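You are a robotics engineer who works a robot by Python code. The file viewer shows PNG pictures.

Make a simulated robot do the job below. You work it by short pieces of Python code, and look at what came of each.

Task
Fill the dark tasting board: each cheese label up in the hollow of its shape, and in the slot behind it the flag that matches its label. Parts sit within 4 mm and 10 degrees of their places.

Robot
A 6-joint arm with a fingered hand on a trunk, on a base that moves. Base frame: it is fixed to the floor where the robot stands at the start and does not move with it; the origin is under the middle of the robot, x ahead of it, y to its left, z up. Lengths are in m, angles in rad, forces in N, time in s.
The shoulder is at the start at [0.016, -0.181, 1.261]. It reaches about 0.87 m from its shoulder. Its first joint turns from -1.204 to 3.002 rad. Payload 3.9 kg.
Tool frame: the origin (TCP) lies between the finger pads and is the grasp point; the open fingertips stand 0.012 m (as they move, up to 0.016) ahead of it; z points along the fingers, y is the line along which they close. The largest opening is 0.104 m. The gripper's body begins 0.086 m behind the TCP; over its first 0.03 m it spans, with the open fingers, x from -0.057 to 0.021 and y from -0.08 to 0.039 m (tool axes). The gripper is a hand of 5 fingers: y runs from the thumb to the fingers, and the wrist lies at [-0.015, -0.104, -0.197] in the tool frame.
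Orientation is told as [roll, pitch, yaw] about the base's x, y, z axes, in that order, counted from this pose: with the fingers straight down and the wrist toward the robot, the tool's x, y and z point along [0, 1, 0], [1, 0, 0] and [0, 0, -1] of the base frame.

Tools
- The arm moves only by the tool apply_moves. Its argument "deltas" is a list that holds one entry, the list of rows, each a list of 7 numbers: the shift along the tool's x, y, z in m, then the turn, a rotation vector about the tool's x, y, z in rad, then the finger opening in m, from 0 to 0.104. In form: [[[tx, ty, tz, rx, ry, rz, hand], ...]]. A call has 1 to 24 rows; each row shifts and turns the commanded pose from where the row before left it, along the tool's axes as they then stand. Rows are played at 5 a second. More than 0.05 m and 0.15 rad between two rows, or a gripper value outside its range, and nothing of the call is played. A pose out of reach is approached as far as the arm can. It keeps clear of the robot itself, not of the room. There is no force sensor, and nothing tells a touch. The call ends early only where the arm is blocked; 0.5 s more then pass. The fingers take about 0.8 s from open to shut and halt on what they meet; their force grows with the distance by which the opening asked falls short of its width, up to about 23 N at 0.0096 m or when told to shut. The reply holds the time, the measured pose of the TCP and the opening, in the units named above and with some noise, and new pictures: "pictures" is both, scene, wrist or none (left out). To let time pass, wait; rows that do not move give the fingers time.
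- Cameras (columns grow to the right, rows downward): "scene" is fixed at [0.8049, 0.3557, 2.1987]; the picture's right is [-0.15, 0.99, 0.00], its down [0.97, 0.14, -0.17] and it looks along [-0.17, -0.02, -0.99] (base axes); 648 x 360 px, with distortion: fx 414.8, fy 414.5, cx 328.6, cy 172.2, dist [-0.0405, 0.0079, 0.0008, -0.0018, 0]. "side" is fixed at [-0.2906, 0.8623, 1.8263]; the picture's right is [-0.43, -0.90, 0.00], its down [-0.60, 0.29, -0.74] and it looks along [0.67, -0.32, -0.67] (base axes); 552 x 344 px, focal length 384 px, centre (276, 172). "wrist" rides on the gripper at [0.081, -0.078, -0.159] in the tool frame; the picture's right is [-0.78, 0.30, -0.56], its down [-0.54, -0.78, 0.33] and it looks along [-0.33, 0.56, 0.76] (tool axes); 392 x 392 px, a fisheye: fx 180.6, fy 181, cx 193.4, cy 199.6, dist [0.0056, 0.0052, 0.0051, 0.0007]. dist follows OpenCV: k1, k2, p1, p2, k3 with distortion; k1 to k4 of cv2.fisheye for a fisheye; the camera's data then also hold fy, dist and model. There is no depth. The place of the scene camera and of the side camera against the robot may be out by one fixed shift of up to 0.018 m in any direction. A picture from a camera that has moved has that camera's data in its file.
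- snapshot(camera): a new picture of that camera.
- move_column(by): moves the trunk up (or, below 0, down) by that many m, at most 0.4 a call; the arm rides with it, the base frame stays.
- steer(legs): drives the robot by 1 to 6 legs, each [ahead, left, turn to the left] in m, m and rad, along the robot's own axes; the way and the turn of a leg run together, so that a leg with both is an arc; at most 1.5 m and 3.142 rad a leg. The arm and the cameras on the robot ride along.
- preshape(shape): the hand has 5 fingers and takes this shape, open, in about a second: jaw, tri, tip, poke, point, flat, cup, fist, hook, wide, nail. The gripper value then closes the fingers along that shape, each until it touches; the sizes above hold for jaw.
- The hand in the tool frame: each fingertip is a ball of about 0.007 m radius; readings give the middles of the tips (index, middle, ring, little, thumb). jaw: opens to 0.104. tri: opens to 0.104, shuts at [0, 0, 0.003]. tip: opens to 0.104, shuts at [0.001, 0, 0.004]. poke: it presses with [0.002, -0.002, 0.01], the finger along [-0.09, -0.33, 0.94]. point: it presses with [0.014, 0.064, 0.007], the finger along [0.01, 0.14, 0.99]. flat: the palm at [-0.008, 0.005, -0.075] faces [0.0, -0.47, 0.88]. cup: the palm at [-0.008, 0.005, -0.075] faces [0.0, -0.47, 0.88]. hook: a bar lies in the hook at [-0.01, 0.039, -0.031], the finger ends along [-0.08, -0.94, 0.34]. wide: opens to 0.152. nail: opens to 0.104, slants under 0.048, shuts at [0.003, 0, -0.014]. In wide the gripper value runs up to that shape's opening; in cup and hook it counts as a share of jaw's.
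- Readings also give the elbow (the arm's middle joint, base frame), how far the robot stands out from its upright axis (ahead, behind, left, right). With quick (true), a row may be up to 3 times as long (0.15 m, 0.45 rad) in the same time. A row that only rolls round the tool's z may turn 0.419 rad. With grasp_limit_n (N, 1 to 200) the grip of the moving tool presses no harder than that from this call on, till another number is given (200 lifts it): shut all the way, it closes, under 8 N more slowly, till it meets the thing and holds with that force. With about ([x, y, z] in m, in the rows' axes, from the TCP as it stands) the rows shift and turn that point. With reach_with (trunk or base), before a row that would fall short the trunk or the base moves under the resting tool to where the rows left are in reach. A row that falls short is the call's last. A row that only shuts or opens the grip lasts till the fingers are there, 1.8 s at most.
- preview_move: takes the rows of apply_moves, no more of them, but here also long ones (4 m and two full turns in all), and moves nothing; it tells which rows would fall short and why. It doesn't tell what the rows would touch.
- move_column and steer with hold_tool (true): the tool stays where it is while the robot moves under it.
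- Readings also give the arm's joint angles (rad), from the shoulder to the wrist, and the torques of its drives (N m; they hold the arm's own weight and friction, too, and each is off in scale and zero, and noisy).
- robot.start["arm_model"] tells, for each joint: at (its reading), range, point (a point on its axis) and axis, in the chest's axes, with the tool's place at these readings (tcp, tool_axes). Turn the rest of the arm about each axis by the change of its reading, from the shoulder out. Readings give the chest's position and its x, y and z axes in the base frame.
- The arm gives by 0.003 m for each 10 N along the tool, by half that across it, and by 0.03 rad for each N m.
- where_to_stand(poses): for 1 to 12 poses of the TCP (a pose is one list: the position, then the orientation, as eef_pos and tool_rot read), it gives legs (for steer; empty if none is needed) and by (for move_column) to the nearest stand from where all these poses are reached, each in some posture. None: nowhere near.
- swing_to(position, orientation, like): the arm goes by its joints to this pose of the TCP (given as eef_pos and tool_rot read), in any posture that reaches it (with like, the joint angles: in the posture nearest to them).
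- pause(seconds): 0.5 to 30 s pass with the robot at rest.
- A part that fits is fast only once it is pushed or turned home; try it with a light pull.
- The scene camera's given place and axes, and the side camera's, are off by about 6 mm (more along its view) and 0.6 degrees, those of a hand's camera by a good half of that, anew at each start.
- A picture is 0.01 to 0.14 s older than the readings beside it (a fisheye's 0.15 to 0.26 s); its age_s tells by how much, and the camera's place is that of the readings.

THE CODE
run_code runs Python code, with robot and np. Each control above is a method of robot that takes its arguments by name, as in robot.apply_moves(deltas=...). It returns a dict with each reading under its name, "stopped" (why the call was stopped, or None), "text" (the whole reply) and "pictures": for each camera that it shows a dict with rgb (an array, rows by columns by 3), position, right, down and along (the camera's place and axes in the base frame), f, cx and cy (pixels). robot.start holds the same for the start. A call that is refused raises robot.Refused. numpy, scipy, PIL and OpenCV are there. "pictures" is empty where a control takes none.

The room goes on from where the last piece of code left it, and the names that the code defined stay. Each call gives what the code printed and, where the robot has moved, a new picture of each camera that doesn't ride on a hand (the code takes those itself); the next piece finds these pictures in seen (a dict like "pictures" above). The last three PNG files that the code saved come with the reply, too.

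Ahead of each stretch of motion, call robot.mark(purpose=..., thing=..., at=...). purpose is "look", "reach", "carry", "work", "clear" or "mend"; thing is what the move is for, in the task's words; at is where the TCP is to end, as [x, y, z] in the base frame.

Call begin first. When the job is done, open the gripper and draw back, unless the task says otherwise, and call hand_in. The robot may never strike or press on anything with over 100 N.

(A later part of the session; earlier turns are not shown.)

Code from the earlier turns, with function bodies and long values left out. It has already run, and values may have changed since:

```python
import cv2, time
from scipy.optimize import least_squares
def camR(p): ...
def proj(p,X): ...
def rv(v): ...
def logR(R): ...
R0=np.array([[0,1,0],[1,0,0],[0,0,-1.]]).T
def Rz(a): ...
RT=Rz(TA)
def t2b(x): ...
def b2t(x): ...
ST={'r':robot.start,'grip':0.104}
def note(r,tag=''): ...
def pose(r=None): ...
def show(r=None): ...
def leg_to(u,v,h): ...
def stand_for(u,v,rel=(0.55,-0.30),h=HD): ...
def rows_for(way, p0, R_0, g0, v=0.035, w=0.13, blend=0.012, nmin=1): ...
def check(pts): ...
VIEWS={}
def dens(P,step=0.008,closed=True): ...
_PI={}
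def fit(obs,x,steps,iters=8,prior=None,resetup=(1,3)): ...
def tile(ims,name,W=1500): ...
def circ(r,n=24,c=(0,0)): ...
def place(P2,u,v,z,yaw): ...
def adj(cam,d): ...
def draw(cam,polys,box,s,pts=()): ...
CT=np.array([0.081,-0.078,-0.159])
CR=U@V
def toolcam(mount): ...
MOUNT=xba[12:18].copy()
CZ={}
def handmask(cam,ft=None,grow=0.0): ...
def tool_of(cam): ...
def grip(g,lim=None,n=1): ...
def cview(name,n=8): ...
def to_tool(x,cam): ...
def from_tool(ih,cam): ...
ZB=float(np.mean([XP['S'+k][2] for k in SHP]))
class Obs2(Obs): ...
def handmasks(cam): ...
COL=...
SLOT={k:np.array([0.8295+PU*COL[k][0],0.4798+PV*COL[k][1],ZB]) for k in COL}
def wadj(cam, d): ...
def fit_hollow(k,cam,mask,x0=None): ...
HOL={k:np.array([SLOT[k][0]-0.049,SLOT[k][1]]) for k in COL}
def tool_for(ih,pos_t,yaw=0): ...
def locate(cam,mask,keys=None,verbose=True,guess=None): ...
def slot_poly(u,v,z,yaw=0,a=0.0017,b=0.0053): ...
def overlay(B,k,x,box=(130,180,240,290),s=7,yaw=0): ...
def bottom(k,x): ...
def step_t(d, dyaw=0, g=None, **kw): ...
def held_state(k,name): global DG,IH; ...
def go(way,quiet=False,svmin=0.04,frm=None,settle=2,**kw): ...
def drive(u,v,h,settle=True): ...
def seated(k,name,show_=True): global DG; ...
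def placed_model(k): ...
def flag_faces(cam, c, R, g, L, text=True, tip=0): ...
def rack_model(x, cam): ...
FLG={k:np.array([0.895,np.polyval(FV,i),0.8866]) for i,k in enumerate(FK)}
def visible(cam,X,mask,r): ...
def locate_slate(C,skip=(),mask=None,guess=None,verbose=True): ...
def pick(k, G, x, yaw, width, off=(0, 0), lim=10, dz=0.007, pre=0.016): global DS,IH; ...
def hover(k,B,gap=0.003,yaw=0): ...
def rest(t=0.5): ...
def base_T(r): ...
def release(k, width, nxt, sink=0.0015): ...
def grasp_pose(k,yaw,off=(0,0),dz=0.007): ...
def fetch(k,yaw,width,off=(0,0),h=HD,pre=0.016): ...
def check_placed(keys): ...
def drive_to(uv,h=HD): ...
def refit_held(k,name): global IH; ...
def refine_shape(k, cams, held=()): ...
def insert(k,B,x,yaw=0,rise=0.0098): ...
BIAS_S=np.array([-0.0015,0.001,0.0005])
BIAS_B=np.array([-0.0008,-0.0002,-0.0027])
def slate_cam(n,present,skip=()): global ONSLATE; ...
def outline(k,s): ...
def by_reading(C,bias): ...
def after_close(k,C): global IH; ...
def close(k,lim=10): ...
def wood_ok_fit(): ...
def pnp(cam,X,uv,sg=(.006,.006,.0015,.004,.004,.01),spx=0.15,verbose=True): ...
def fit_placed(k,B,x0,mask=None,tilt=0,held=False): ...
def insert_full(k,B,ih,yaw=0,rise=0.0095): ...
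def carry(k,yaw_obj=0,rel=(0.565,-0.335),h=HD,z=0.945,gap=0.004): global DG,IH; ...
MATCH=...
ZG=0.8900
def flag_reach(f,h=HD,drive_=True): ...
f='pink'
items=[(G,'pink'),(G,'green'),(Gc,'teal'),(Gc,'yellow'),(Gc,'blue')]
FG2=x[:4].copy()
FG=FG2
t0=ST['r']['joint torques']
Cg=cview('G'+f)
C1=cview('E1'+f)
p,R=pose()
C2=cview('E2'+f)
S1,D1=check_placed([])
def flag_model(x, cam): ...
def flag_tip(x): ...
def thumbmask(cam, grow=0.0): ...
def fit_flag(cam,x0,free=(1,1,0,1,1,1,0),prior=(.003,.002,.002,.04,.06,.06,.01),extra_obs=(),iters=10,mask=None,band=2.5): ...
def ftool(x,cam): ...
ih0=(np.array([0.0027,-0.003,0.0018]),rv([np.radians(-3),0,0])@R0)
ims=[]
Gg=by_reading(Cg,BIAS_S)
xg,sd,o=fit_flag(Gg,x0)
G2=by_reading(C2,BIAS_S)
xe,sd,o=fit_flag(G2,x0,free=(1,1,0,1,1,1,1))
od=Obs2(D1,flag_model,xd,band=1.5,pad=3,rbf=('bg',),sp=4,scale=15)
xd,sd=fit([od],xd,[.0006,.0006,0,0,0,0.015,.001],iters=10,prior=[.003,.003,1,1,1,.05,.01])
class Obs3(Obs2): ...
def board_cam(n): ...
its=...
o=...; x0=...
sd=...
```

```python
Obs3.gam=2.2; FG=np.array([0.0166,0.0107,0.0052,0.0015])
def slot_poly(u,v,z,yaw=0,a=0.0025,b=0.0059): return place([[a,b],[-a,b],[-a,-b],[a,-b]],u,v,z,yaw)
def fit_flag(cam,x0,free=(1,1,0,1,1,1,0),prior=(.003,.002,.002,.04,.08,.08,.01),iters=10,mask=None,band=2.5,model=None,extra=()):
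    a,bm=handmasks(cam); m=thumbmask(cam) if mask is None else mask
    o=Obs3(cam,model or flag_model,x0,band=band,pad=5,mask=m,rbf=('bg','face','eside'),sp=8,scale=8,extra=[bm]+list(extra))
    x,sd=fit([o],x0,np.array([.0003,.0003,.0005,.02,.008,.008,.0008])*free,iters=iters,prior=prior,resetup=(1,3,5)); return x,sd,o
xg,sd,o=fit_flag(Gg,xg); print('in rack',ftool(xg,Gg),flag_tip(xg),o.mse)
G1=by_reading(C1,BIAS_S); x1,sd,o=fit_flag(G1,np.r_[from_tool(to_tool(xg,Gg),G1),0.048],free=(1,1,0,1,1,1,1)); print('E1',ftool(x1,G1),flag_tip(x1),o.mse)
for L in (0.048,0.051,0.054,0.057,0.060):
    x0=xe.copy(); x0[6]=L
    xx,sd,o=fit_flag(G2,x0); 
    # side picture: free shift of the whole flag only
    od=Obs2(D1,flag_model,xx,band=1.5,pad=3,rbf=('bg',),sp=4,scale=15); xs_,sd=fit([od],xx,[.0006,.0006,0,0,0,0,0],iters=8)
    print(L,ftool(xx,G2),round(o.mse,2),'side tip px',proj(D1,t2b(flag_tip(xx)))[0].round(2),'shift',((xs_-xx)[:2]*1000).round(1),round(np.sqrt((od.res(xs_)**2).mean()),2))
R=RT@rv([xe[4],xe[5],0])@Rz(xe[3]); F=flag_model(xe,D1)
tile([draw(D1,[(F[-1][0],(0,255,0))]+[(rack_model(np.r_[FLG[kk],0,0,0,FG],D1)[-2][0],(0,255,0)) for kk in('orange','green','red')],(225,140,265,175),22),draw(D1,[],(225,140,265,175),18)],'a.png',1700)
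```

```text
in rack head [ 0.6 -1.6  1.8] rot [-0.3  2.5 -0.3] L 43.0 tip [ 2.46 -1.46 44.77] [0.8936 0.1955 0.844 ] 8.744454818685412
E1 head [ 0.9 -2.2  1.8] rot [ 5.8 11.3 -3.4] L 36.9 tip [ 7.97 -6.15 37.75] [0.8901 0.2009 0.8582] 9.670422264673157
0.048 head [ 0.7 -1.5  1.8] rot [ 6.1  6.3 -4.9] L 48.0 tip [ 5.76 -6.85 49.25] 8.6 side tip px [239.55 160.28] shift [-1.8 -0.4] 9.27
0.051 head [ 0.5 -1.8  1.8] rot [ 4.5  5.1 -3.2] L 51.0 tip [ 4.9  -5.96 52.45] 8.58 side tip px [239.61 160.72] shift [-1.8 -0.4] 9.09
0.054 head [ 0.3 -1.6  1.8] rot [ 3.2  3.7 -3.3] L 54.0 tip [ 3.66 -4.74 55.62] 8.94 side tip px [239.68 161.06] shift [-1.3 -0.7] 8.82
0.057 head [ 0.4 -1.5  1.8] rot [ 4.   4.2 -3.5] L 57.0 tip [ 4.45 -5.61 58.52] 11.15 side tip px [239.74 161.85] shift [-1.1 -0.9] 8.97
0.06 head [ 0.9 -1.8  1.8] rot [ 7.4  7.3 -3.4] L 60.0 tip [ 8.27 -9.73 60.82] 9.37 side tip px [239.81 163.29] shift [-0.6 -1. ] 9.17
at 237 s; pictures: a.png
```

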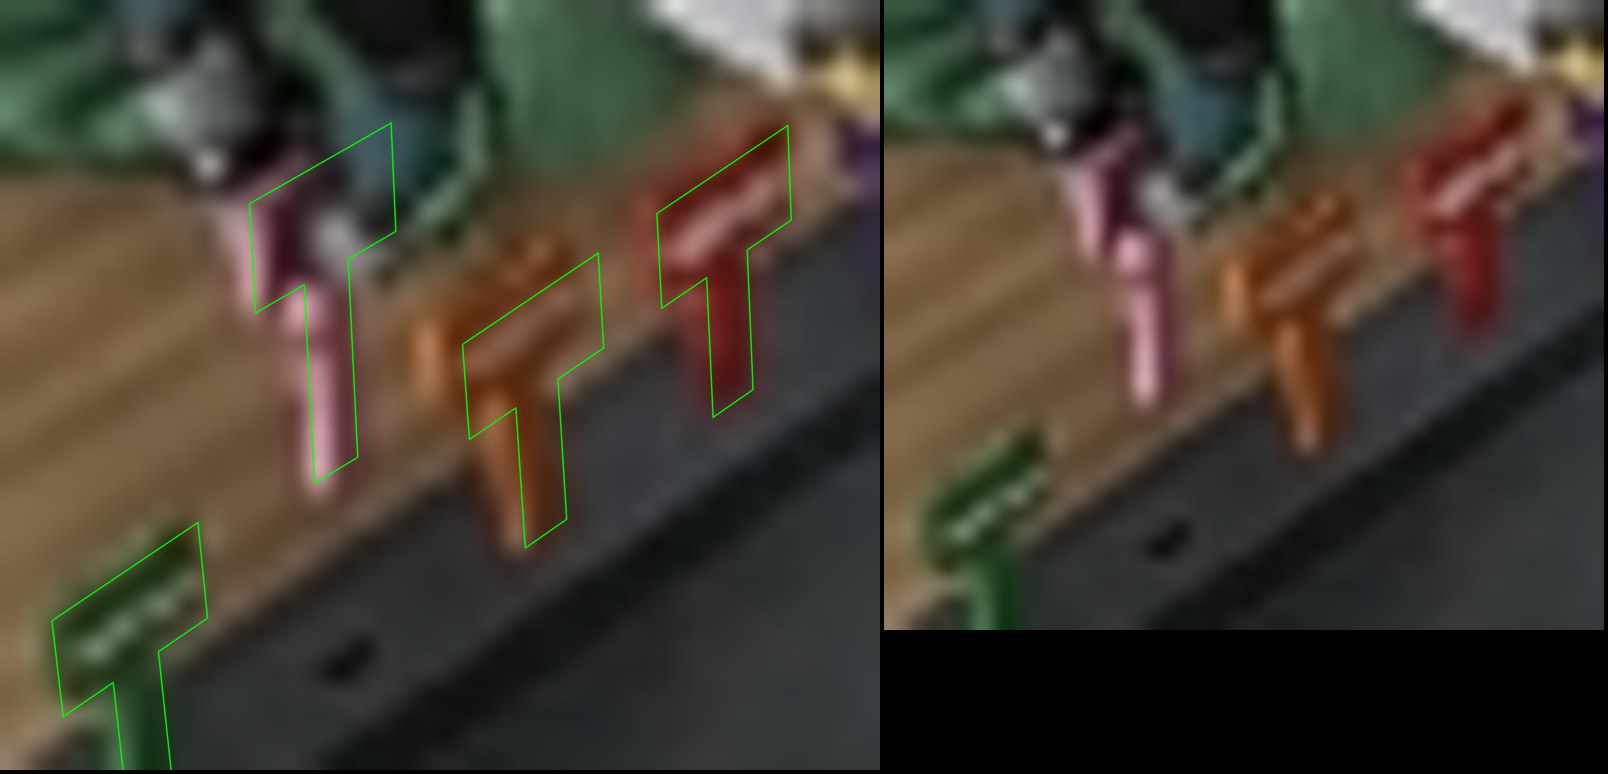

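```python
PL={}
for kk,(a,b_,rs,yw) in {'clover':(-.3,.6,8.5,.5),'rect':(.8,1.2,8.4,-.5),'tri':(-.9,.2,8.4,-.8),'round':(.5,.4,7.6,0),'heart':(.2,-.4,8.2,1.9),'oval':(.7,.2,9.1,2.6),'wedge':(-1.1,2.1,8.1,0),'square':(.1,.3,8.1,-.4),'half':(-1.3,-.5,7.8,.5),'diamond':(-.3,-.9,6.6,1.6)}.items():
    PL[kk]=np.array([HOL[kk][0]+a/1000,HOL[kk][1]+b_/1000,CZ[kk][2]+rs/1000,np.radians(yw),0,0])
PF={}   # placed flags: hollow name -> pose
def fill(m,cam,F):
    for f_ in F: cv2.fillPoly(m,[np.round(proj(cam,f_[0]).clip(-2000,2000)*16).astype(np.int32)],1,8,4)
def masks_board(cam,placed):
    mc=np.zeros((392,392),np.uint8); mf=mc.copy()
    for kk in placed:
        if (t2b(PL[kk][:3])-cam['position'])@cam['along']>0.02: fill(mc,cam,placed_model(kk)(PL[kk],cam)[1:])
    for kk,x in PF.items():
        if (t2b(x[:3])-cam['position'])@cam['along']>0.02: fill(mf,cam,flag_model(x,cam))
    return cv2.dilate(mc,np.ones((5,5)))>0,cv2.dilate(mf,np.ones((7,7)))>0
def clear_at(cam,P,m,frac=0.0):
    uv=proj(cam,P)
    if uv.min()<4 or uv.max()>387: return False
    return m[np.round(uv[:,1]).astype(int),np.round(uv[:,0]).astype(int)].mean()<=frac
def meas_slot(g,kk,m):
    X=SLOT[kk]
    if np.linalg.norm(t2b(X)-g['position'])>0.42 or not clear_at(g,dens(slot_poly(X[0],X[1],ZB,0,.0035,.007),0.003),m): return None
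    mod=lambda x,cam:[(slot_poly(x[0],x[1],ZB),{'slot':1})]
    o=Obs3(g,mod,X[:2],band=2.5,pad=5,rbf=('bg',),sp=8,mask=m,scale=10); s=np.linalg.norm(t2b(X)-g['position'])/181*0.3
    x,sd=fit([o],X[:2].copy(),[s,s],iters=7,resetup=(1,2))
    if o.mse>4.5 or o.y.min(0).sum()>0.75*np.median(o.y,0).sum(): return None
    return proj(g,t2b([x[0],x[1],ZB]))[0]
def meas_label(g,kk,m):
    X=PL[kk][:3]; r=0.0108 if kk!='wedge' else 0.0104
    if np.linalg.norm(t2b(X)-g['position'])>0.36 or not clear_at(g,place(circ(0.013),*X,0),m): return None
    top=outline(kk,CZ[kk][5:])
    mod=lambda x,cam:[(place(dens(top),x[0],x[1],X[2],PL[kk][3]),{'top':1,'_nobox':1}),(place(circ(r),x[0],x[1],X[2],0),{'lab':1})]
    mm=np.ones((392,392),np.uint8); cv2.fillPoly(mm,[np.round(proj(g,place(circ(0.0165),*X,0))*16).astype(np.int32)],0,8,4)
    inner=np.zeros((392,392),np.uint8); cv2.fillPoly(inner,[np.round(proj(g,place(circ(0.006),*X,0))*16).astype(np.int32)],1,8,4)
    o=Obs3(g,mod,X[:2],band=2.5,pad=6,rbf=('bg','top'),sp=9,mask=m|(mm>0)|(inner>0),scale=8); s=np.linalg.norm(t2b(X)-g['position'])/181*0.3
    x,sd=fit([o],X[:2].copy(),[s,s],iters=7,resetup=(1,2))
    return proj(g,t2b([x[0],x[1],X[2]]))[0]
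def lmpos(n): return t2b(SLOT[n[1:]]) if n[0]=='S' else t2b(PL[n[1:]][:3])
def measure_board(g,m,placed=tuple(COL),skip=()):
    mc,mf=masks_board(g,placed); ob={}
    for kk in COL:
        if kk not in PF and kk not in skip:
            uv=meas_slot(g,kk,m|mc|mf)
            if uv is not None: ob['S'+kk]=uv
        if kk in placed:
            uv=meas_label(g,kk,m|mf)
            if uv is not None: ob['L'+kk]=uv
    return ob
order=['oval','square','rect','half','diamond','heart','wedge','round','tri','clover']
BV={}
t=time.time()
for i,kk in enumerate(order):
    for n in (['W6','W8c','W9'] if i==0 else [p_+kk for p_ in('A','H','H2','I','O') if p_+kk in VIEWS]):
        C=adj(VIEWS[n],MOUNT); mm=handmask(C); cv2.ellipse(mm.view(np.uint8),(186,236),(43,36),0,0,360,1,-1)
        g=by_reading(C,BIAS_B); d=np.r_[b2t(g['position']-C['position']),0,0,0]
        if n[0]=='A' or n=='W6':
            try: g,d=locate(C,mm|masks_board(g,order[:i])[0],verbose=False,guess=d)
            except ValueError: continue
        for rnd in range(2):
            ob=measure_board(g,mm,order[:i])
            if ob: g,d=pnp(C,[lmpos(a) for a in ob],list(ob.values()),spx=0.25,verbose=False)
        BV[n]=(C,ob,d); print(n,len(ob),end='; ')
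print(time.time()-t)
```

```text
W6 7; W8c 6; W9 6; Asquare 7; Hsquare 7; H2square 7; Isquare 6; Arect 7; Hrect 7; Irect 7; Ahalf 6; Hhalf 6; Ihalf 5; Adiamond 1; Hdiamond 2; Idiamond 1; Aheart 6; Hheart 6; Iheart 7; Awedge 11; Hwedge 10; Iwedge 10; Owedge 10; Around 5; Hround 3; Iround 3; Atri 7; Htri 7; Itri 6; Aclover 13; Hclover 7; Iclover 7; 18.975265502929688
at 237 s; pictures: none, as the robot has not moved
```

```python
def board_ba(BV,update=True,intr=False):
    vs=[n for n in BV if len(BV[n][1])>=2]; names=sorted({a for n in vs for a in BV[n][1]}); X0=np.array([b2t(lmpos(a)) for a in names])
    sgX=np.array([[.00015,.00015,.00002] if a[0]=='S' else [.001,.001,.0015] for a in names]); nv=len(vs)
    def unpack(x): return x[:6*nv].reshape(-1,6),x[6*nv:6*nv+3*len(names)].reshape(-1,3),x[-9:-3],x[-3:]
    def camof(n,d,mt,it):
        c=adj(wadj(BV[n][0],d),mt); c['f']=c['f']*(1+it[0]); c['fy']=c['fy']*(1+it[0]); c['cx']=c['cx']+it[1]*181; c['cy']=c['cy']+it[2]*181; return c
    def f(x):
        D,dX,mt,it=unpack(x); X=(X0+dX)@RT.T; r=[]
        for i,n in enumerate(vs):
            ob=BV[n][1]; idx=[names.index(a) for a in ob]; w=np.array([0.1 if a[0]=='S' else 0.15 for a in ob])[:,None]
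            r.append(((proj(camof(n,D[i],mt,it),X[idx])-np.array(list(ob.values())))/w).ravel())
        for i,n in enumerate(vs): r.append(D[i]/(np.array([.004,.004,.003,.002,.002,.002])*(3 if n[0]=='A' or n in('W6','Hsquare') else 1)))
        return np.concatenate(r+[(dX/sgX).ravel(),mt/np.array([1e-5]*3+[.006]*3),it/(0.005 if intr else 1e-6)])
    x0=np.r_[np.concatenate([BV[n][2] for n in vs]),np.zeros(3*len(names)+9)]
    s=least_squares(f,x0,loss='soft_l1',f_scale=2,x_scale=0.001,max_nfev=25); D,dX,mt,it=unpack(s.x); X=(X0+dX)@RT.T
    E={a:[] for a in names}
    for i,n in enumerate(vs):
        for a,uv in BV[n][1].items(): E[a].append(proj(camof(n,D[i],mt,it),X[names.index(a)])[0]-uv)
    print('cost',round(s.cost,1),'mount turn deg',np.degrees(mt[3:]),'intr',it*[1,181,181])
    for j,a in enumerate(names): print(a,len(E[a]),(dX[j]*1000).round(2),'rms px',np.sqrt(np.mean(np.square(E[a]))).round(2),end=' | ')
    print('\nview turns sd deg',np.degrees(D[:,3:]).std(0),'shift mean',D[:,:3].mean(0),D[:,:3].std(0))
    if update:
        for j,a in enumerate(names):
            if a[0]=='L': PL[a[1:]][:3]+=dX[j]
    return mt,it
t=time.time(); mt,it=board_ba(BV,False,True); mt,it=board_ba(BV,True,False); print(time.time()-t)
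```

```text
cost 228.4 mount turn deg [-0.1883  0.4265 -0.1057] intr [-0.0005  0.6742  0.0498]
Ldiamond 9 [ 0.19 -0.32  0.75] rms px 0.26 | Lhalf 10 [ 0.51 -0.36  0.65] rms px 0.07 | Lheart 6 [ 0.65 -0.65  0.78] rms px 0.05 | Loval 2 [ 0.07 -0.35 -0.53] rms px 0.03 | Lrect 14 [ 0.18 -1.11  0.16] rms px 0.14 | Lround 4 [ 0.16 -0.98  1.61] rms px 0.06 | Lsquare 12 [ 0.58  0.01 -0.65] rms px 0.18 | Ltri 3 [ 0.33 -0.12 -0.31] rms px 0.04 | Lwedge 3 [ 0.2  -0.41 -0.86] rms px 2.2 | Sclover 13 [-0.33 -0.02  0.  ] rms px 0.03 | Sdiamond 18 [ 0.23 -0.06 -0.  ] rms px 0.04 | Shalf 18 [ 0.37 -0.03 -0.  ] rms px 0.05 | Sheart 17 [-0.17 -0.16  0.  ] rms px 0.07 | Soval 1 [0.08 0.2  0.  ] rms px 0.15 | Srect 20 [-0.23  0.03 -0.  ] rms px 0.06 | Sround 19 [-0.24 -0.08  0.  ] rms px 0.05 | Ssquare 10 [0.26 0.09 0.  ] rms px 0.04 | Stri 18 [-0.25 -0.01 -0.  ] rms px 0.05 | Swedge 7 [0.32 0.17 0.  ] rms px 0.1 | 
view turns sd deg [0.0984 0.0845 0.0945] shift mean [-0.0012 -0.0007 -0.0013] [0.001  0.0019 0.0011]
cost 230.2 mount turn deg [-0.1757  0.2211 -0.1079] intr [-0.  0. -0.]
Ldiamond 9 [ 0.24 -0.31  0.74] rms px 0.26 | Lhalf 10 [ 0.51 -0.37  0.66] rms px 0.07 | Lheart 6 [ 0.64 -0.62  0.83] rms px 0.06 | Loval 2 [ 0.09 -0.29 -0.49] rms px 0.03 | Lrect 14 [ 0.18 -1.16  0.14] rms px 0.15 | Lround 4 [ 0.11 -0.95  1.58] rms px 0.06 | Lsquare 12 [ 0.56  0.02 -0.66] rms px 0.18 | Ltri 3 [ 0.31 -0.13 -0.37] rms px 0.04 | Lwedge 3 [ 0.19 -0.39 -0.86] rms px 2.2 | Sclover 13 [-0.27 -0.03  0.  ] rms px 0.03 | Sdiamond 18 [ 0.32 -0.07 -0.  ] rms px 0.04 | Shalf 18 [ 0.38 -0.05 -0.  ] rms px 0.05 | Sheart 17 [-0.17 -0.14  0.  ] rms px 0.07 | Soval 1 [0.08 0.22 0.  ] rms px 0.17 | Srect 20 [-0.24  0.02 -0.  ] rms px 0.06 | Sround 19 [-0.27 -0.09  0.  ] rms px 0.05 | Ssquare 10 [0.23 0.1  0.  ]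 rms px 0.04 | Stri 18 [-0.28 -0.02 -0.  ] rms px 0.05 | Swedge 7 [0.29 0.21 0.  ] rms px 0.1 | 
view turns sd deg [0.0989 0.0845 0.0949] shift mean [-0.0013 -0.0006 -0.0012] [0.0011 0.0019 0.0011]
61.101441621780396
at 237 s; pictures: none, as the robot has not moved
```

```python
for kk in COL: SLOT[kk][0]+= 0.0003 if COL[kk][0] else -0.00025
SLOT['heart'][1]-=0.0001; SLOT['diamond'][1]-=0.0001; SLOT['round'][1]-=0.00005; SLOT['wedge'][1]+=0.0001; SLOT['oval'][1]+=0.0001; SLOT['square'][1]+=0.00005
tc=toolcam(MOUNT); Rn=camR(tc)@rv(mt[3:]); cn=Rn@camR(tc).T@tc['position']
MOUNT_OLD=MOUNT.copy(); MOUNT=np.r_[CR.T@(cn-CT),logR(CR.T@Rn)]; print(MOUNT,toolcam(MOUNT)['position'],tc['position'])
LF=0.054
C2=adj(VIEWS['E2pink'],MOUNT); G2=by_reading(C2,BIAS_S)
xx,sd,o=fit_flag(G2,np.r_[from_tool((np.array([0.0003,-0.0016,0.0018]),rv(np.radians([3.2,3.7,-3]))@R0),G2),LF]); print(ftool(xx,G2)); FH=to_tool(xx,G2)
def tip_tool(fh): return fh[0]+fh[1]@np.array([0,0,-LF])
def flag_pose(fh,tip_t):
    R=RT@fh[1].T; return t2b(tip_t)-R@tip_tool(fh),R
def flagmask(cam,fh,grow=2):
    m=np.zeros((392,392),np.uint8); fill(m,cam,flag_model(np.r_[from_tool(fh,cam),LF],cam)); return cv2.dilate(m,np.ones((2*grow+1,2*grow+1)))>0
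LW={'Ldiamond':0.3,'Lwedge':0.3}
def pnp2(C,ob,d0,verbose=True):
    names=list(ob); X=np.array([lmpos(a) for a in names]); uv=np.array([ob[a] for a in names]); w=np.array([0.07 if a[0]=='S' else LW.get(a,0.15) for a in names])[:,None]
    sg=np.array([.003,.003,.0012,.002,.002,.002])
    f_=lambda d:np.r_[((proj(wadj(C,d),X)-uv)/w).ravel(),(d-d0)/sg]
    s=least_squares(f_,d0,loss='cauchy',f_scale=2.5,x_scale=0.001) if False else least_squares(f_,least_squares(f_,d0,loss='soft_l1',x_scale=0.001).x,loss='cauchy',f_scale=2.5,x_scale=0.001)
    e=np.linalg.norm(s.fun[:-6].reshape(-1,2)*w,axis=1); sd=np.sqrt(np.diag(np.linalg.inv(s.jac.T@s.jac)))
    if verbose: print('pnp mm',((s.x-d0)[:3]*1000).round(1),'deg',np.degrees(s.x[3:]).round(2),'sd',(sd[:3]*1000).round(2),{a:round(float(b),2) for a,b in zip(names,e)})
    return wadj(C,s.x),s.x
def board_locate(C,m,name=None,skip=()):
    g=by_reading(C,BIAS_B); d0=np.r_[b2t(g['position']-C['position']),0,0,0]
    for rnd in range(2):
        ob=measure_board(g,m,skip=skip)
        g,d=pnp2(C,ob,d0,verbose=rnd==1)
    if name: BV[name]=(C,ob,d)
    return g
def flag_view(B,fh,kk,box=(148,222,198,262),s=14):
    x=np.r_[from_tool(fh,B),LF]; R=RT@rv([x[4],x[5],0])@Rz(x[3]); c=t2b(x[:3]); s_,t_=FG[2],FG[3]
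    end=c+np.array([[t_,s_,-LF],[-t_,s_,-LF],[-t_,-s_,-LF],[t_,-s_,-LF]])@R.T
    return [draw(B,[(flag_model(x,B)[-1][0],(0,255,0)),(end,(0,200,255)),(slot_poly(*SLOT[kk]),(255,255,0))],box,s),draw(B,[],box,s)]
def ray_miss(B,tip_b,kk):
    d=tip_b-B['position']; X=B['position']+d*(ZB-B['position'][2])/d[2]; return b2t(X)[:2]-SLOT[kk][:2]
def flag_state(f,name,refit=True):
    global FH
    kk=MATCH[f]; C=cview(name); B=board_locate(C,handmask(C)|flagmask(C,FH),name)
    x=np.r_[from_tool(FH,B),LF]
    if refit:
        x,sd,o=fit_flag(B,x,prior=(.001,.001,.002,.02,.04,.04,.01)); FH=to_tool(x,B); print(ftool(x,B),round(o.mse,1))
    tip=flag_tip(x); e=tip-SLOT[kk]
    print('tip err mm',(e*1000).round(2),'ray miss',(ray_miss(B,t2b(tip),kk)*1000).round(2),'yaw,tilt',np.degrees(x[3:6]).round(1),'tool',b2t(tool_of(B)[0]),'torq',ST['r']['joint torques'])
    return B,x,e
kk='clover'; pt,Rp=flag_pose(FH,SLOT[kk]+[0,0,0.010]); p,R=pose()
go([(p+t2b([-0.015,0.012,0.025]),R,0.0),(pt+t2b([0,-0.04,0.055]),Rp,0.0),(pt+[0,0,0.025],Rp,0.0),(pt,Rp,0.0,0.015)],frm=(p+t2b(BIAS_B),R),settle=4)
B,x,e=flag_state(f,'H1'+f)
tile(flag_view(B,FH,kk),'a.png',1600)
```

```text
[ 0.0014 -0.0026 -0.0033 -0.0012  0.0003 -0.0057] [ 0.0824 -0.0774 -0.1631] [ 0.0815 -0.0777 -0.1635]
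head [ 0.2 -1.6  1.8] rot [ 3.4  3.7 -2.8] L 54.0 tip [ 3.54 -4.85 55.6 ]
t 238.8 tcp_t [0.8413 0.3916 0.9705] rpy_t [-2.58 -2.86 -2.1 ] w 0.0001 base [0.2378 0.3369 0.4373] q [ 0.57 -0.24  1.62 -0.57 -1.54  0.35]
pnp mm [-1.2 -0.2  0.1] deg [ 0.05 -0.03 -0.  ] sd [0.24 0.2  0.36] {'Sclover': 0.11, 'Lclover': 1.01, 'Srect': 0.07, 'Lrect': 0.29, 'Stri': 0.08, 'Soval': 0.04, 'Loval': 0.17, 'Swedge': 0.06, 'Lwedge': 0.1, 'Ssquare': 0.02, 'Lsquare': 0.07}
head [ 1.  -1.9  1.7] rot [ 7.1  3.1 -2.4] L 54.0 tip [ 3.79 -8.65 55.25] 6.8
tip err mm [  4.2  -87.08  67.96] ray miss [  28.73 -116.48] yaw,tilt [0.2 0.6 4.3] tool [0.8392 0.3912 0.9679] torq [15.53, -2.92, 0.7, 6.24, -0.99, 0.74, -0.05]
at 239 s; pictures: scene, side, a.png
```

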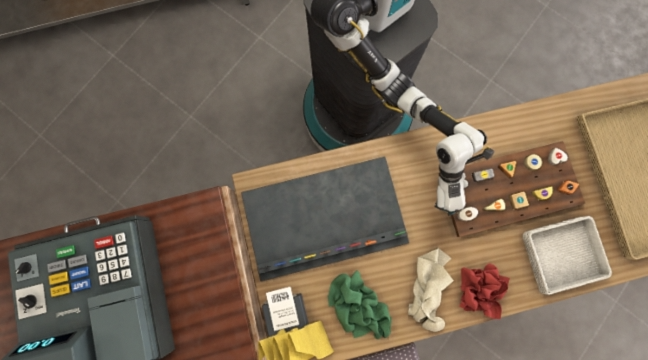

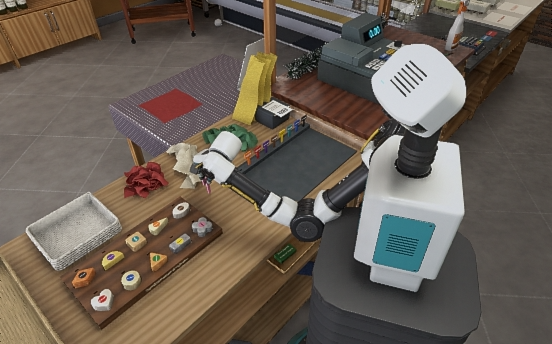

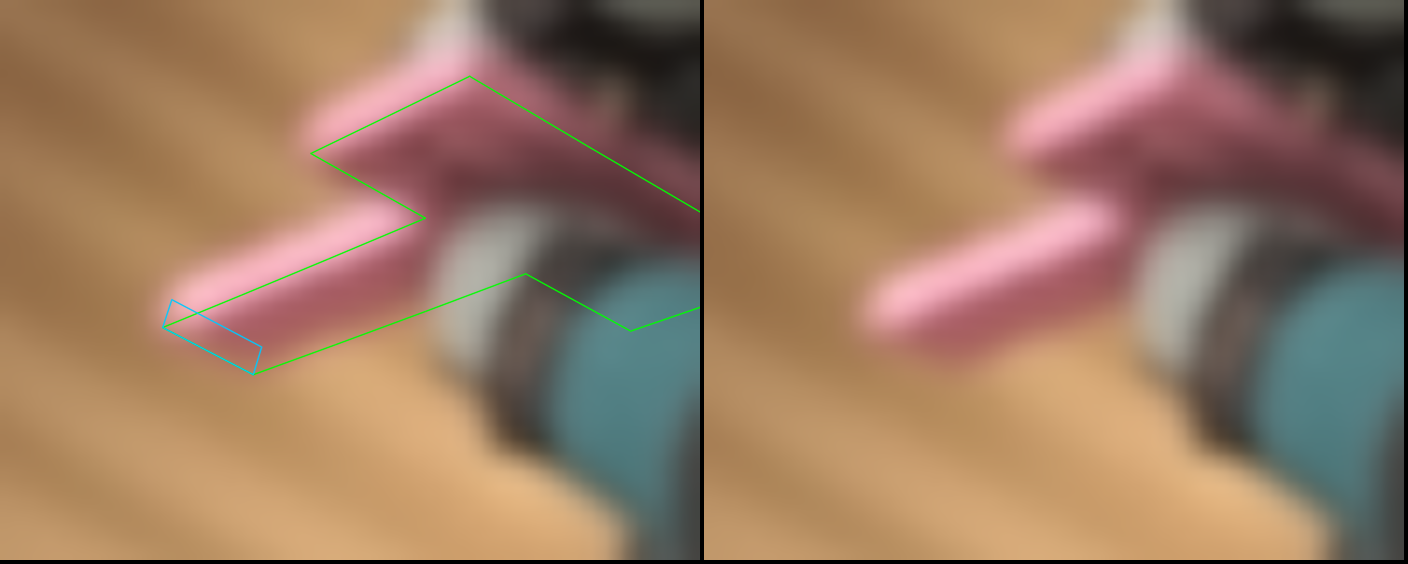

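```python
print(ST['r']['text'])
for n in ('Gpink','E1pink','E2pink','H1pink'): print(n,np.array(VIEWS[n]['r']['fingertips'])[[0,1,4]].ravel())
S1,D1=check_placed([])
F=flag_model(x,D1)
tile([draw(D1,[(F[-1][0],(0,255,0))],(188,160,228,200),16),draw(D1,[],(188,160,228,200),16)],'a.png',1700)
```

```text
time_s: 238.8
eef_pos: [0.6274, 0.6837, 0.9705]
tool_rot: [-0.045, -0.05, 0.356]
gripper_width: 0.0001
shape: tri
fingertips: [[0.01, 0.0026, 0.0044], [-0.0091, 0.0047, 0.0033], [-0.0252, -0.0043, -0.0652], [-0.0367, -0.0059, -0.0705], [0.0002, -0.0106, 0.0021]]
joint angles: [0.574, -0.243, 0.0, 1.616, -0.574, -1.536, 0.353]
joint torques: [15.53, -2.92, 0.7, 6.24, -0.99, 0.74, -0.05]
elbow: [0.3063, 0.4871, 1.0045]
out of reach, approached as far as the arm can: row 8 (row 8: the arm would meet the robot's body; short by 0.035 m and 0.017 rad)
joints allow a turn about the tool's z of: [0.0, -1.92]
trunk travel left (down, up): [-0.365, 0.092]
robot x, y, heading: [0.0908, 0.4023, 0.83]
stands out: [0.612, 0.319, 0.284, 0.291]
chest position: [0.0761, 0.3822, 1.2616]
chest axes: [[0.674, 0.7383, -0.0252], [-0.7385, 0.6743, 0.0016], [0.0182, 0.0176, 0.9997]]
Gpink [ 0.0084  0.0028  0.0034 -0.0087  0.0048  0.0027  0.0002 -0.0106  0.0021]
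E1pink [ 0.0083  0.0039  0.0035 -0.0087  0.0048  0.0027  0.0002 -0.0106  0.0021]
E2pink [ 0.0083  0.0039  0.0035 -0.0091  0.0047  0.0033  0.0002 -0.0106  0.0021]
H1pink [ 0.01    0.0026  0.0044 -0.0091  0.0047  0.0033  0.0002 -0.0106  0.0021]
at 239 s; pictures: a.png
```

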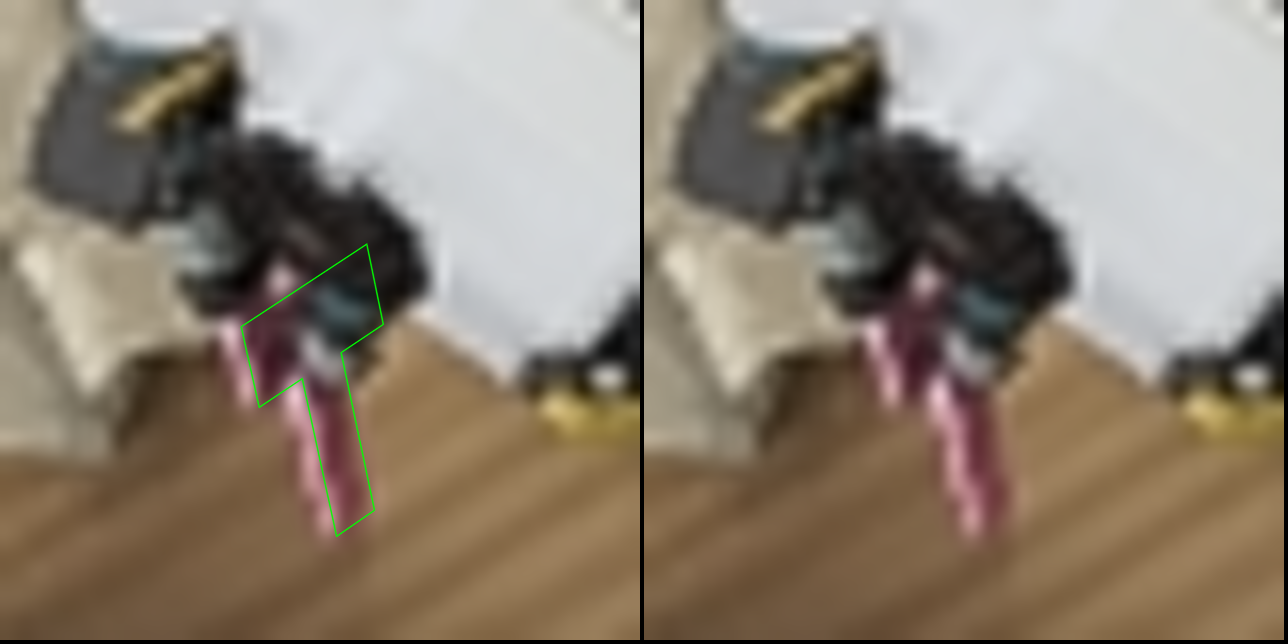

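```python
def go(way,quiet=False,svmin=0.04,frm=None,settle=2,**kw):
    extra={k:kw.pop(k) for k in list(kw) if k in('grasp_limit_n',)}
    p0,R_0=frm or pose()
    rows,pts=rows_for(way,p0,R_0,ST['grip'],**kw)
    c=check(pts)
    if c[0]>1e-3 or c[1]<svmin: raise Exception(f'path not safe {c}')
    pv=robot.preview_move(deltas=[rows[:24]])
    if 'every row is in reach' not in pv['text']: raise Exception(pv['text'])
    rows+=[[0.]*6+[rows[-1][6]]]*settle
    for i in range(0,len(rows),24):
        r=note(robot.apply_moves(deltas=[rows[i:i+24]],**extra),'go')
        if r['stopped'] or 'out of reach' in r['text']: print(r['text']); raise Exception('move ended early')
    ST['grip']=rows[-1][6]
    if not quiet: show()
    return r
s=stand_for(0.835,0.477,(0.565,-0.30)); print(s)
r=note(robot.steer(legs=[leg_to(*s)],hold_tool=True),'steer'); show()
C=cview('M'+f); G=by_reading(C,BIAS_B); x,sd,o=fit_flag(G,np.r_[from_tool(FH,G),LF]); print(ftool(x,G),np.array(ST['r']['fingertips'])[[0,1,4]].ravel()); FH=to_tool(x,G)
pt,Rp=flag_pose(FH,SLOT[kk]+[0,0,0.010]); p,R=pose()
go([(pt+t2b([0,-0.02,0.05]),Rp,0.0),(pt+[0,0,0.025],Rp,0.0),(pt,Rp,0.0,0.015)],frm=(p+t2b(BIAS_B),R),settle=4)
B,x,e=flag_state(f,'H2'+f); print(np.array(ST['r']['fingertips'])[[0,1,4]].ravel())
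tile(flag_view(B,FH,kk,box=(143,222,198,267)),'a.png',1600)
```

```text
(np.float64(0.19615062180208298), np.float64(0.5101130182274998), np.float64(0.4363323129985824))
t 242.8 tcp_t [0.8408 0.3918 0.9703] rpy_t [-2.64 -2.75 -2.27] w 0.0014 base [0.1955 0.5133 0.4353] q [ 0.47  0.3   1.77 -0.04 -1.6   0.4 ]
head [ 1.2 -1.7  1.7] rot [ 7.5  4.1 -3.1] L 54.0 tip [ 4.87 -8.8  55.15] [ 0.01    0.0026  0.0044 -0.0091  0.0047  0.0033  0.0009 -0.0104  0.0013]
t 244.9 tcp_t [0.8308 0.4797 0.9129] rpy_t [-3.95 -7.51 -2.79] w 0.0 base [0.1956 0.5131 0.4353] q [ 0.43 -0.01  1.63 -0.4  -1.35  0.41]
pnp mm [-1.3 -1.2  0.6] deg [ 0.02  0.08 -0.02] sd [0.13 0.1  0.22] {'Lclover': 0.74, 'Srect': 0.15, 'Lrect': 0.31, 'Stri': 0.05, 'Ltri': 0.43, 'Soval': 0.09, 'Loval': 0.03, 'Swedge': 0.14, 'Lwedge': 0.32, 'Lsquare': 0.15, 'Shalf': 0.17, 'Lhalf': 0.08}
head [ 3.1 -3.1  1.4] rot [ 5.9  0.2 -3.3] L 54.0 tip [ 3.12 -8.65 55.14] 9.1
tip err mm [-1.83 -2.15 10.74] ray miss [ 3.05 -7.39] yaw,tilt [ 0.1 -3.9 -1.5] tool [0.8287 0.4782 0.9108] torq [14.55, 1.13, 0.67, 7.18, -1.05, 0.73, -0.04]
[ 0.0086  0.0036  0.0036 -0.0091  0.0047  0.0033  0.0009 -0.0104  0.0013]
at 245 s; pictures: scene, side, a.png
```

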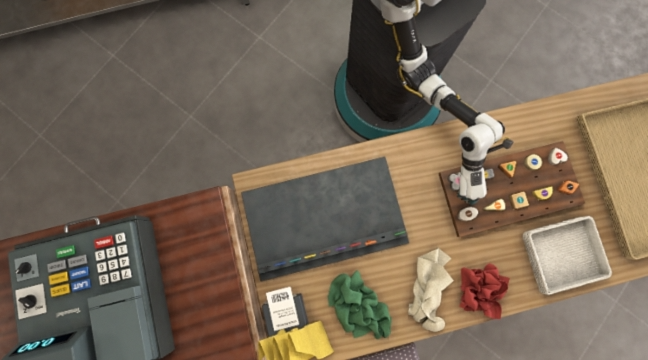

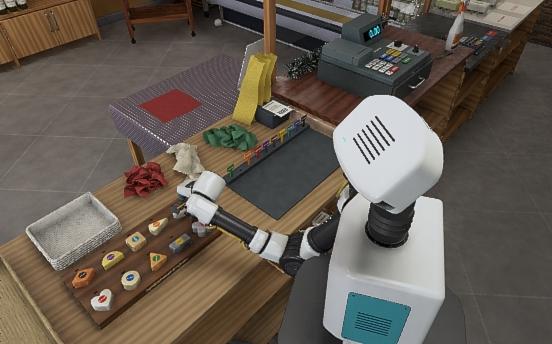

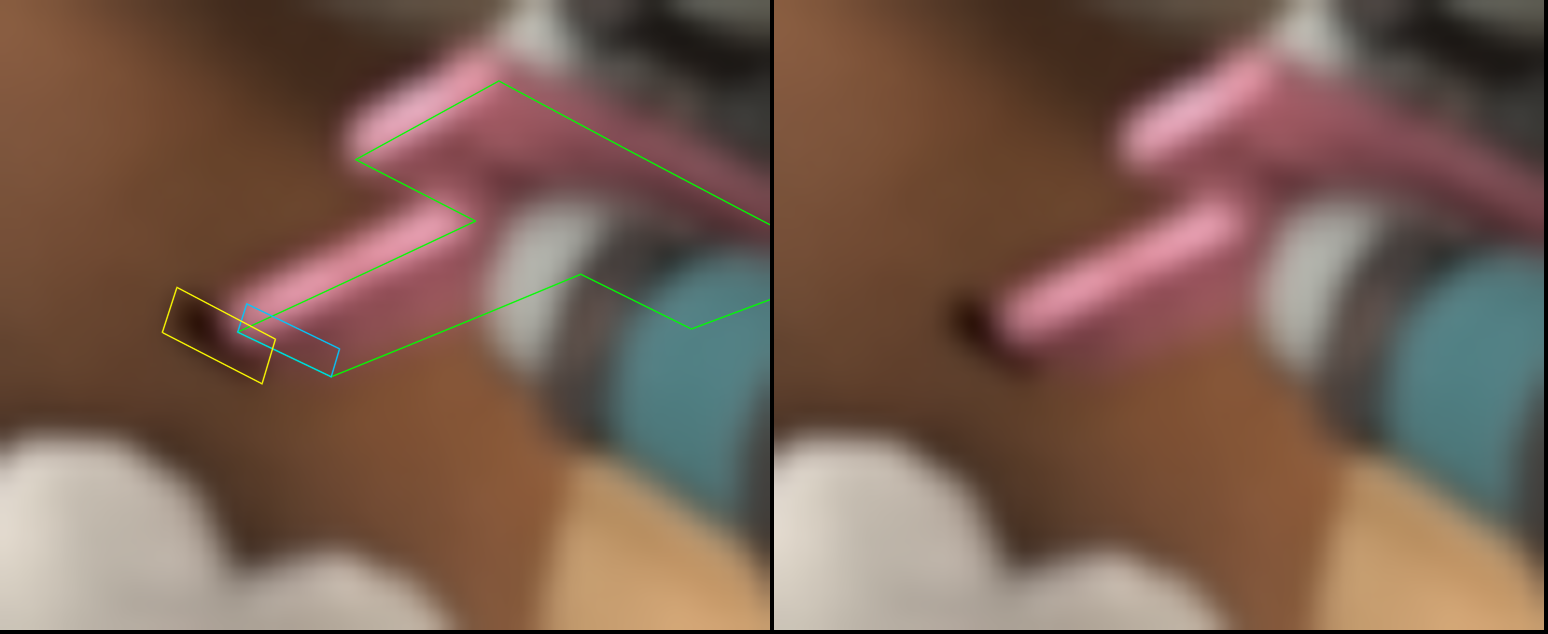

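```python
def flag_slot_model(kk):
    def m(x,cam): return [(slot_poly(*SLOT[kk]),{'slot':1,'_nobox':1})]+flag_model(x,cam)
    return m
def stem_fit(B,x,kk=None,Lfree=False):
    # only the lower stem: tip (u,v) and direction free
    x=x.copy(); tip=flag_tip(x); uv=proj(B,t2b(tip))[0]; yy,xx=np.mgrid[0:392,0:392]
    m=thumbmask(B)|(np.hypot(xx-uv[0],yy-uv[1])>13)
    def tox(y): 
        z=x.copy(); z[4:6]=y[2:4]; z[:3]=np.array([y[0],y[1],tip[2]])-rv([z[4],z[5],0])@np.array([0,0,-z[6]]); return z
    base=flag_slot_model(kk) if kk else flag_model
    mod=lambda y,cam:base(tox(y),cam)
    y=np.r_[tip[:2],x[4:6]]; o=Obs3(B,mod,y,band=3,pad=6,mask=m,rbf=('bg',),sp=8,scale=8)
    y,sd=fit([o],y,[.0003,.0003,.01,.01],iters=10,prior=[.003,.003,.02,.02],resetup=(1,3,5)); return tox(y),sd,o,y
def fit_flag2(B,x,kk=None):
    x,sd,o=fit_flag(B,x,prior=(.002,.002,.002,.02,.05,.05,.01),model=flag_slot_model(kk) if kk else None,iters=12); return x,o
x,o=fit_flag2(B,x,kk); print(ftool(x,B),o.mse); ims=[o.vis(x,10)]
xs,sd,o2,y=stem_fit(B,x,kk); print('stem',ftool(xs,B),o2.mse,sd[:2]*1000); ims.append(o2.vis(y,10))
for n in ('E2pink','H1pink','Mpink'):
    C=adj(VIEWS[n],MOUNT); x_,o_=fit_flag2(C,np.r_[from_tool(FH,C),LF]); xs_,sd,o2,y=stem_fit(C,x_); print(n,ftool(x_,C),'|',ftool(xs_,C),round(o2.mse,1))
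ims.append(o2.vis(y,10))
tile(ims+flag_view(B,to_tool(xs,B),kk,box=(150,228,190,258),s=16)[:1],'a.png',1600)
```

```text
head [ 3.1 -3.1  1.4] rot [ 6.1  0.3 -3.4] L 54.0 tip [ 3.18 -8.88 55.12] 8.784102006830171
stem head [ 3.1 -3.4  1.4] rot [ 5.4  0.2 -3.4] L 54.0 tip [ 3.18 -8.48 55.17] 4.18530000623556 [0.0857 0.1132]
E2pink head [ 0.5 -1.8  1.4] rot [ 3.3  3.3 -3.5] L 54.0 tip [ 3.55 -4.99 55.26] | head [ 0.8 -2.5  1.4] rot [ 2.2  2.8 -3.5] L 54.0 tip [ 3.37 -4.64 55.26] 3.6
H1pink head [ 1.1 -2.   1.6] rot [ 7.   3.1 -2.3] L 54.0 tip [ 3.84 -8.69 55.09] | head [ 1.  -1.9  1.6] rot [ 6.9  3.  -2.3] L 54.0 tip [ 3.73 -8.48 55.11] 3.3
Mpink head [ 1.3 -1.8  1.6] rot [ 7.3  3.9 -3. ] L 54.0 tip [ 4.76 -8.71 55.02] | head [ 1.4 -1.8  1.6] rot [ 7.3  3.7 -3. ] L 54.0 tip [ 4.73 -8.68 55.02] 3.3
at 245 s; pictures: a.png
```

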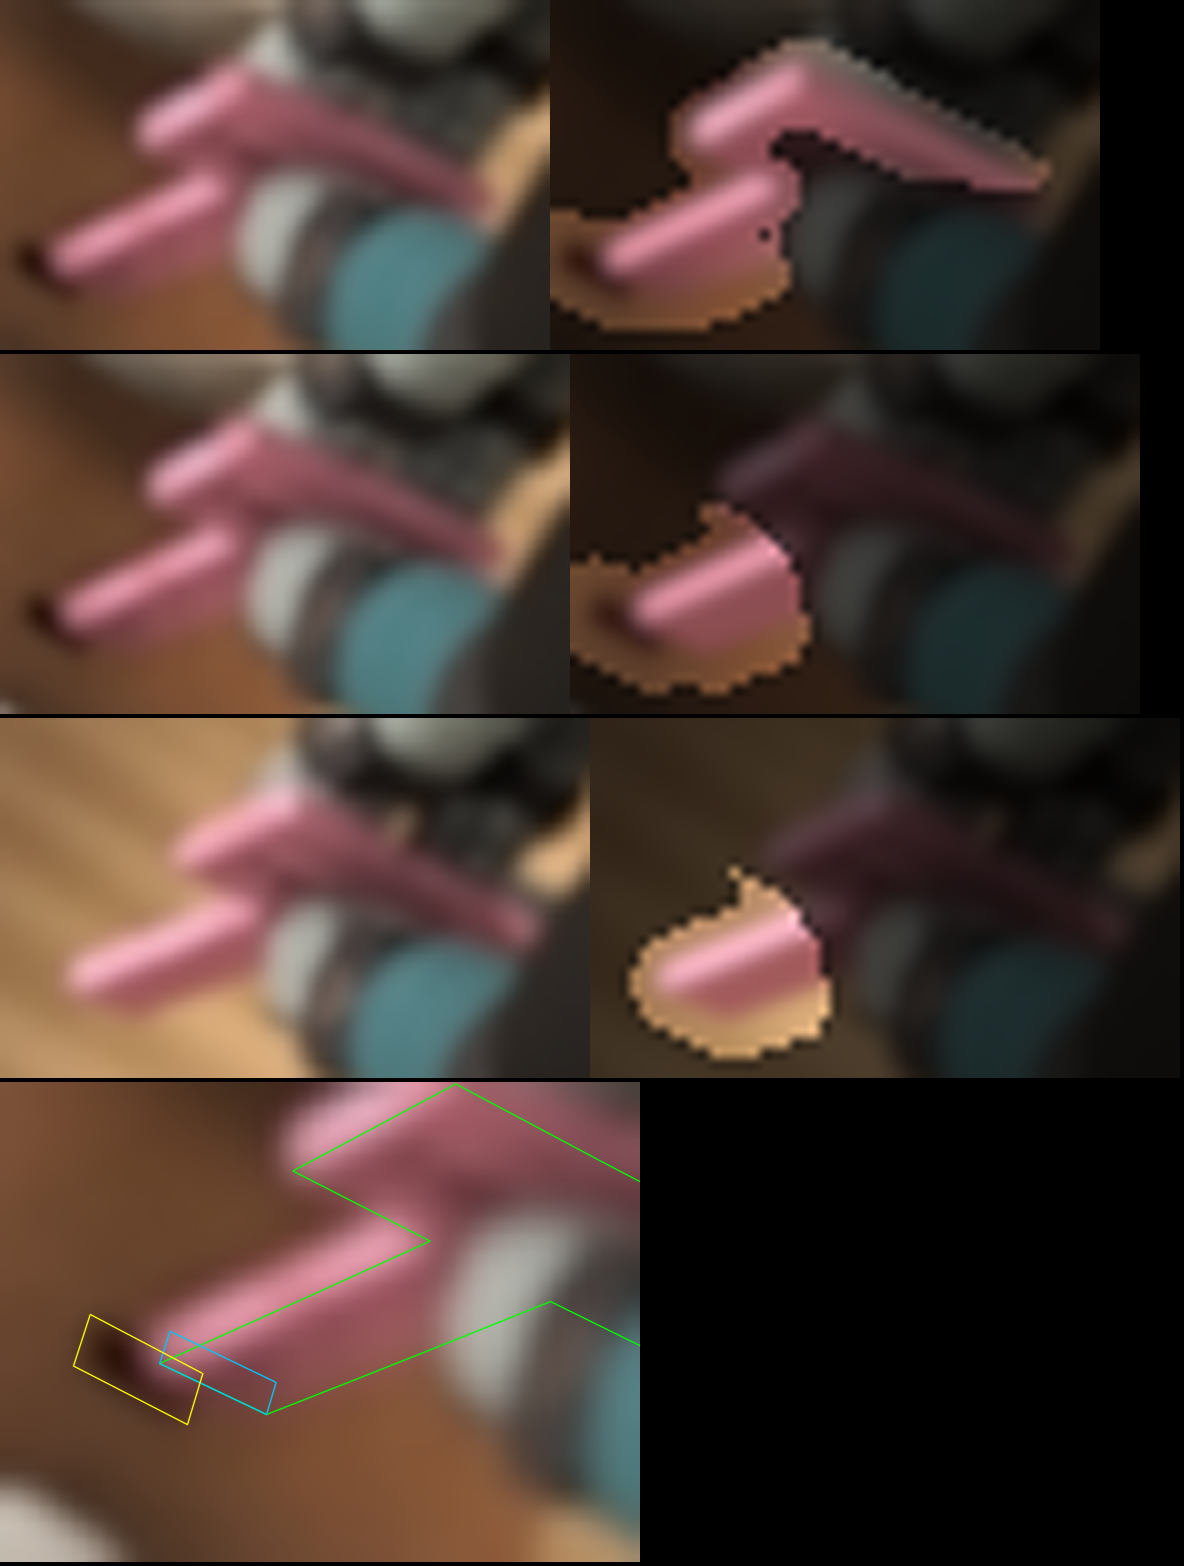

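```python
ims=[]
for n in ('Gpink','E2pink','H1pink','Mpink','H2pink'):
    im=draw(VIEWS[n],[],(160,200,230,265),7); 
    for gx in range(0,490,70): cv2.line(im,(gx,0),(gx,455),(255,255,0),1)
    for gy in range(0,455,70): cv2.line(im,(0,gy),(490,gy),(255,255,0),1)
    ims.append(im)
tile(ims,'a.png',1500)
def shift(a,b,box):
    x0,y0,x1,y1=box; A=VIEWS[a]['rgb'].mean(2)[y0:y1,x0:x1].astype(np.float32); Bm=VIEWS[b]['rgb'].mean(2)[y0:y1,x0:x1].astype(np.float32)
    try: return cv2.findTransformECC(A,Bm,np.eye(2,3,dtype=np.float32),cv2.MOTION_TRANSLATION,(3,100,1e-5),None,1)[1][:,2].round(2)
    except: return None
for nm,box in {'palm':(240,200,300,300),'wrist':(280,265,340,330),'thumb':(181,238,205,252),'index':(190,205,215,222)}.items(): print(nm,[shift('Mpink',n,box) for n in('Gpink','E2pink','H1pink','H2pink')])
```

```text
palm [array([-0.04, -0.01], dtype=float32), array([-0.04, -0.11], dtype=float32), array([-0.02,  0.  ], dtype=float32), array([-0.03, -0.09], dtype=float32)]
wrist [array([-0.04,  0.08], dtype=float32), array([-0.11,  0.12], dtype=float32), array([-0.15,  0.16], dtype=float32), array([-0.01, -0.05], dtype=float32)]
thumb [array([0.17, 0.34], dtype=float32), array([0.61, 0.14], dtype=float32), array([ 0.55, -0.09], dtype=float32), array([-0.26, -0.22], dtype=float32)]
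index [array([1.85, 1.32], dtype=float32), array([1.5, 0.5], dtype=float32), array([0.08, 0.39], dtype=float32), array([0.55, 0.83], dtype=float32)]
at 245 s; pictures: a.png
```

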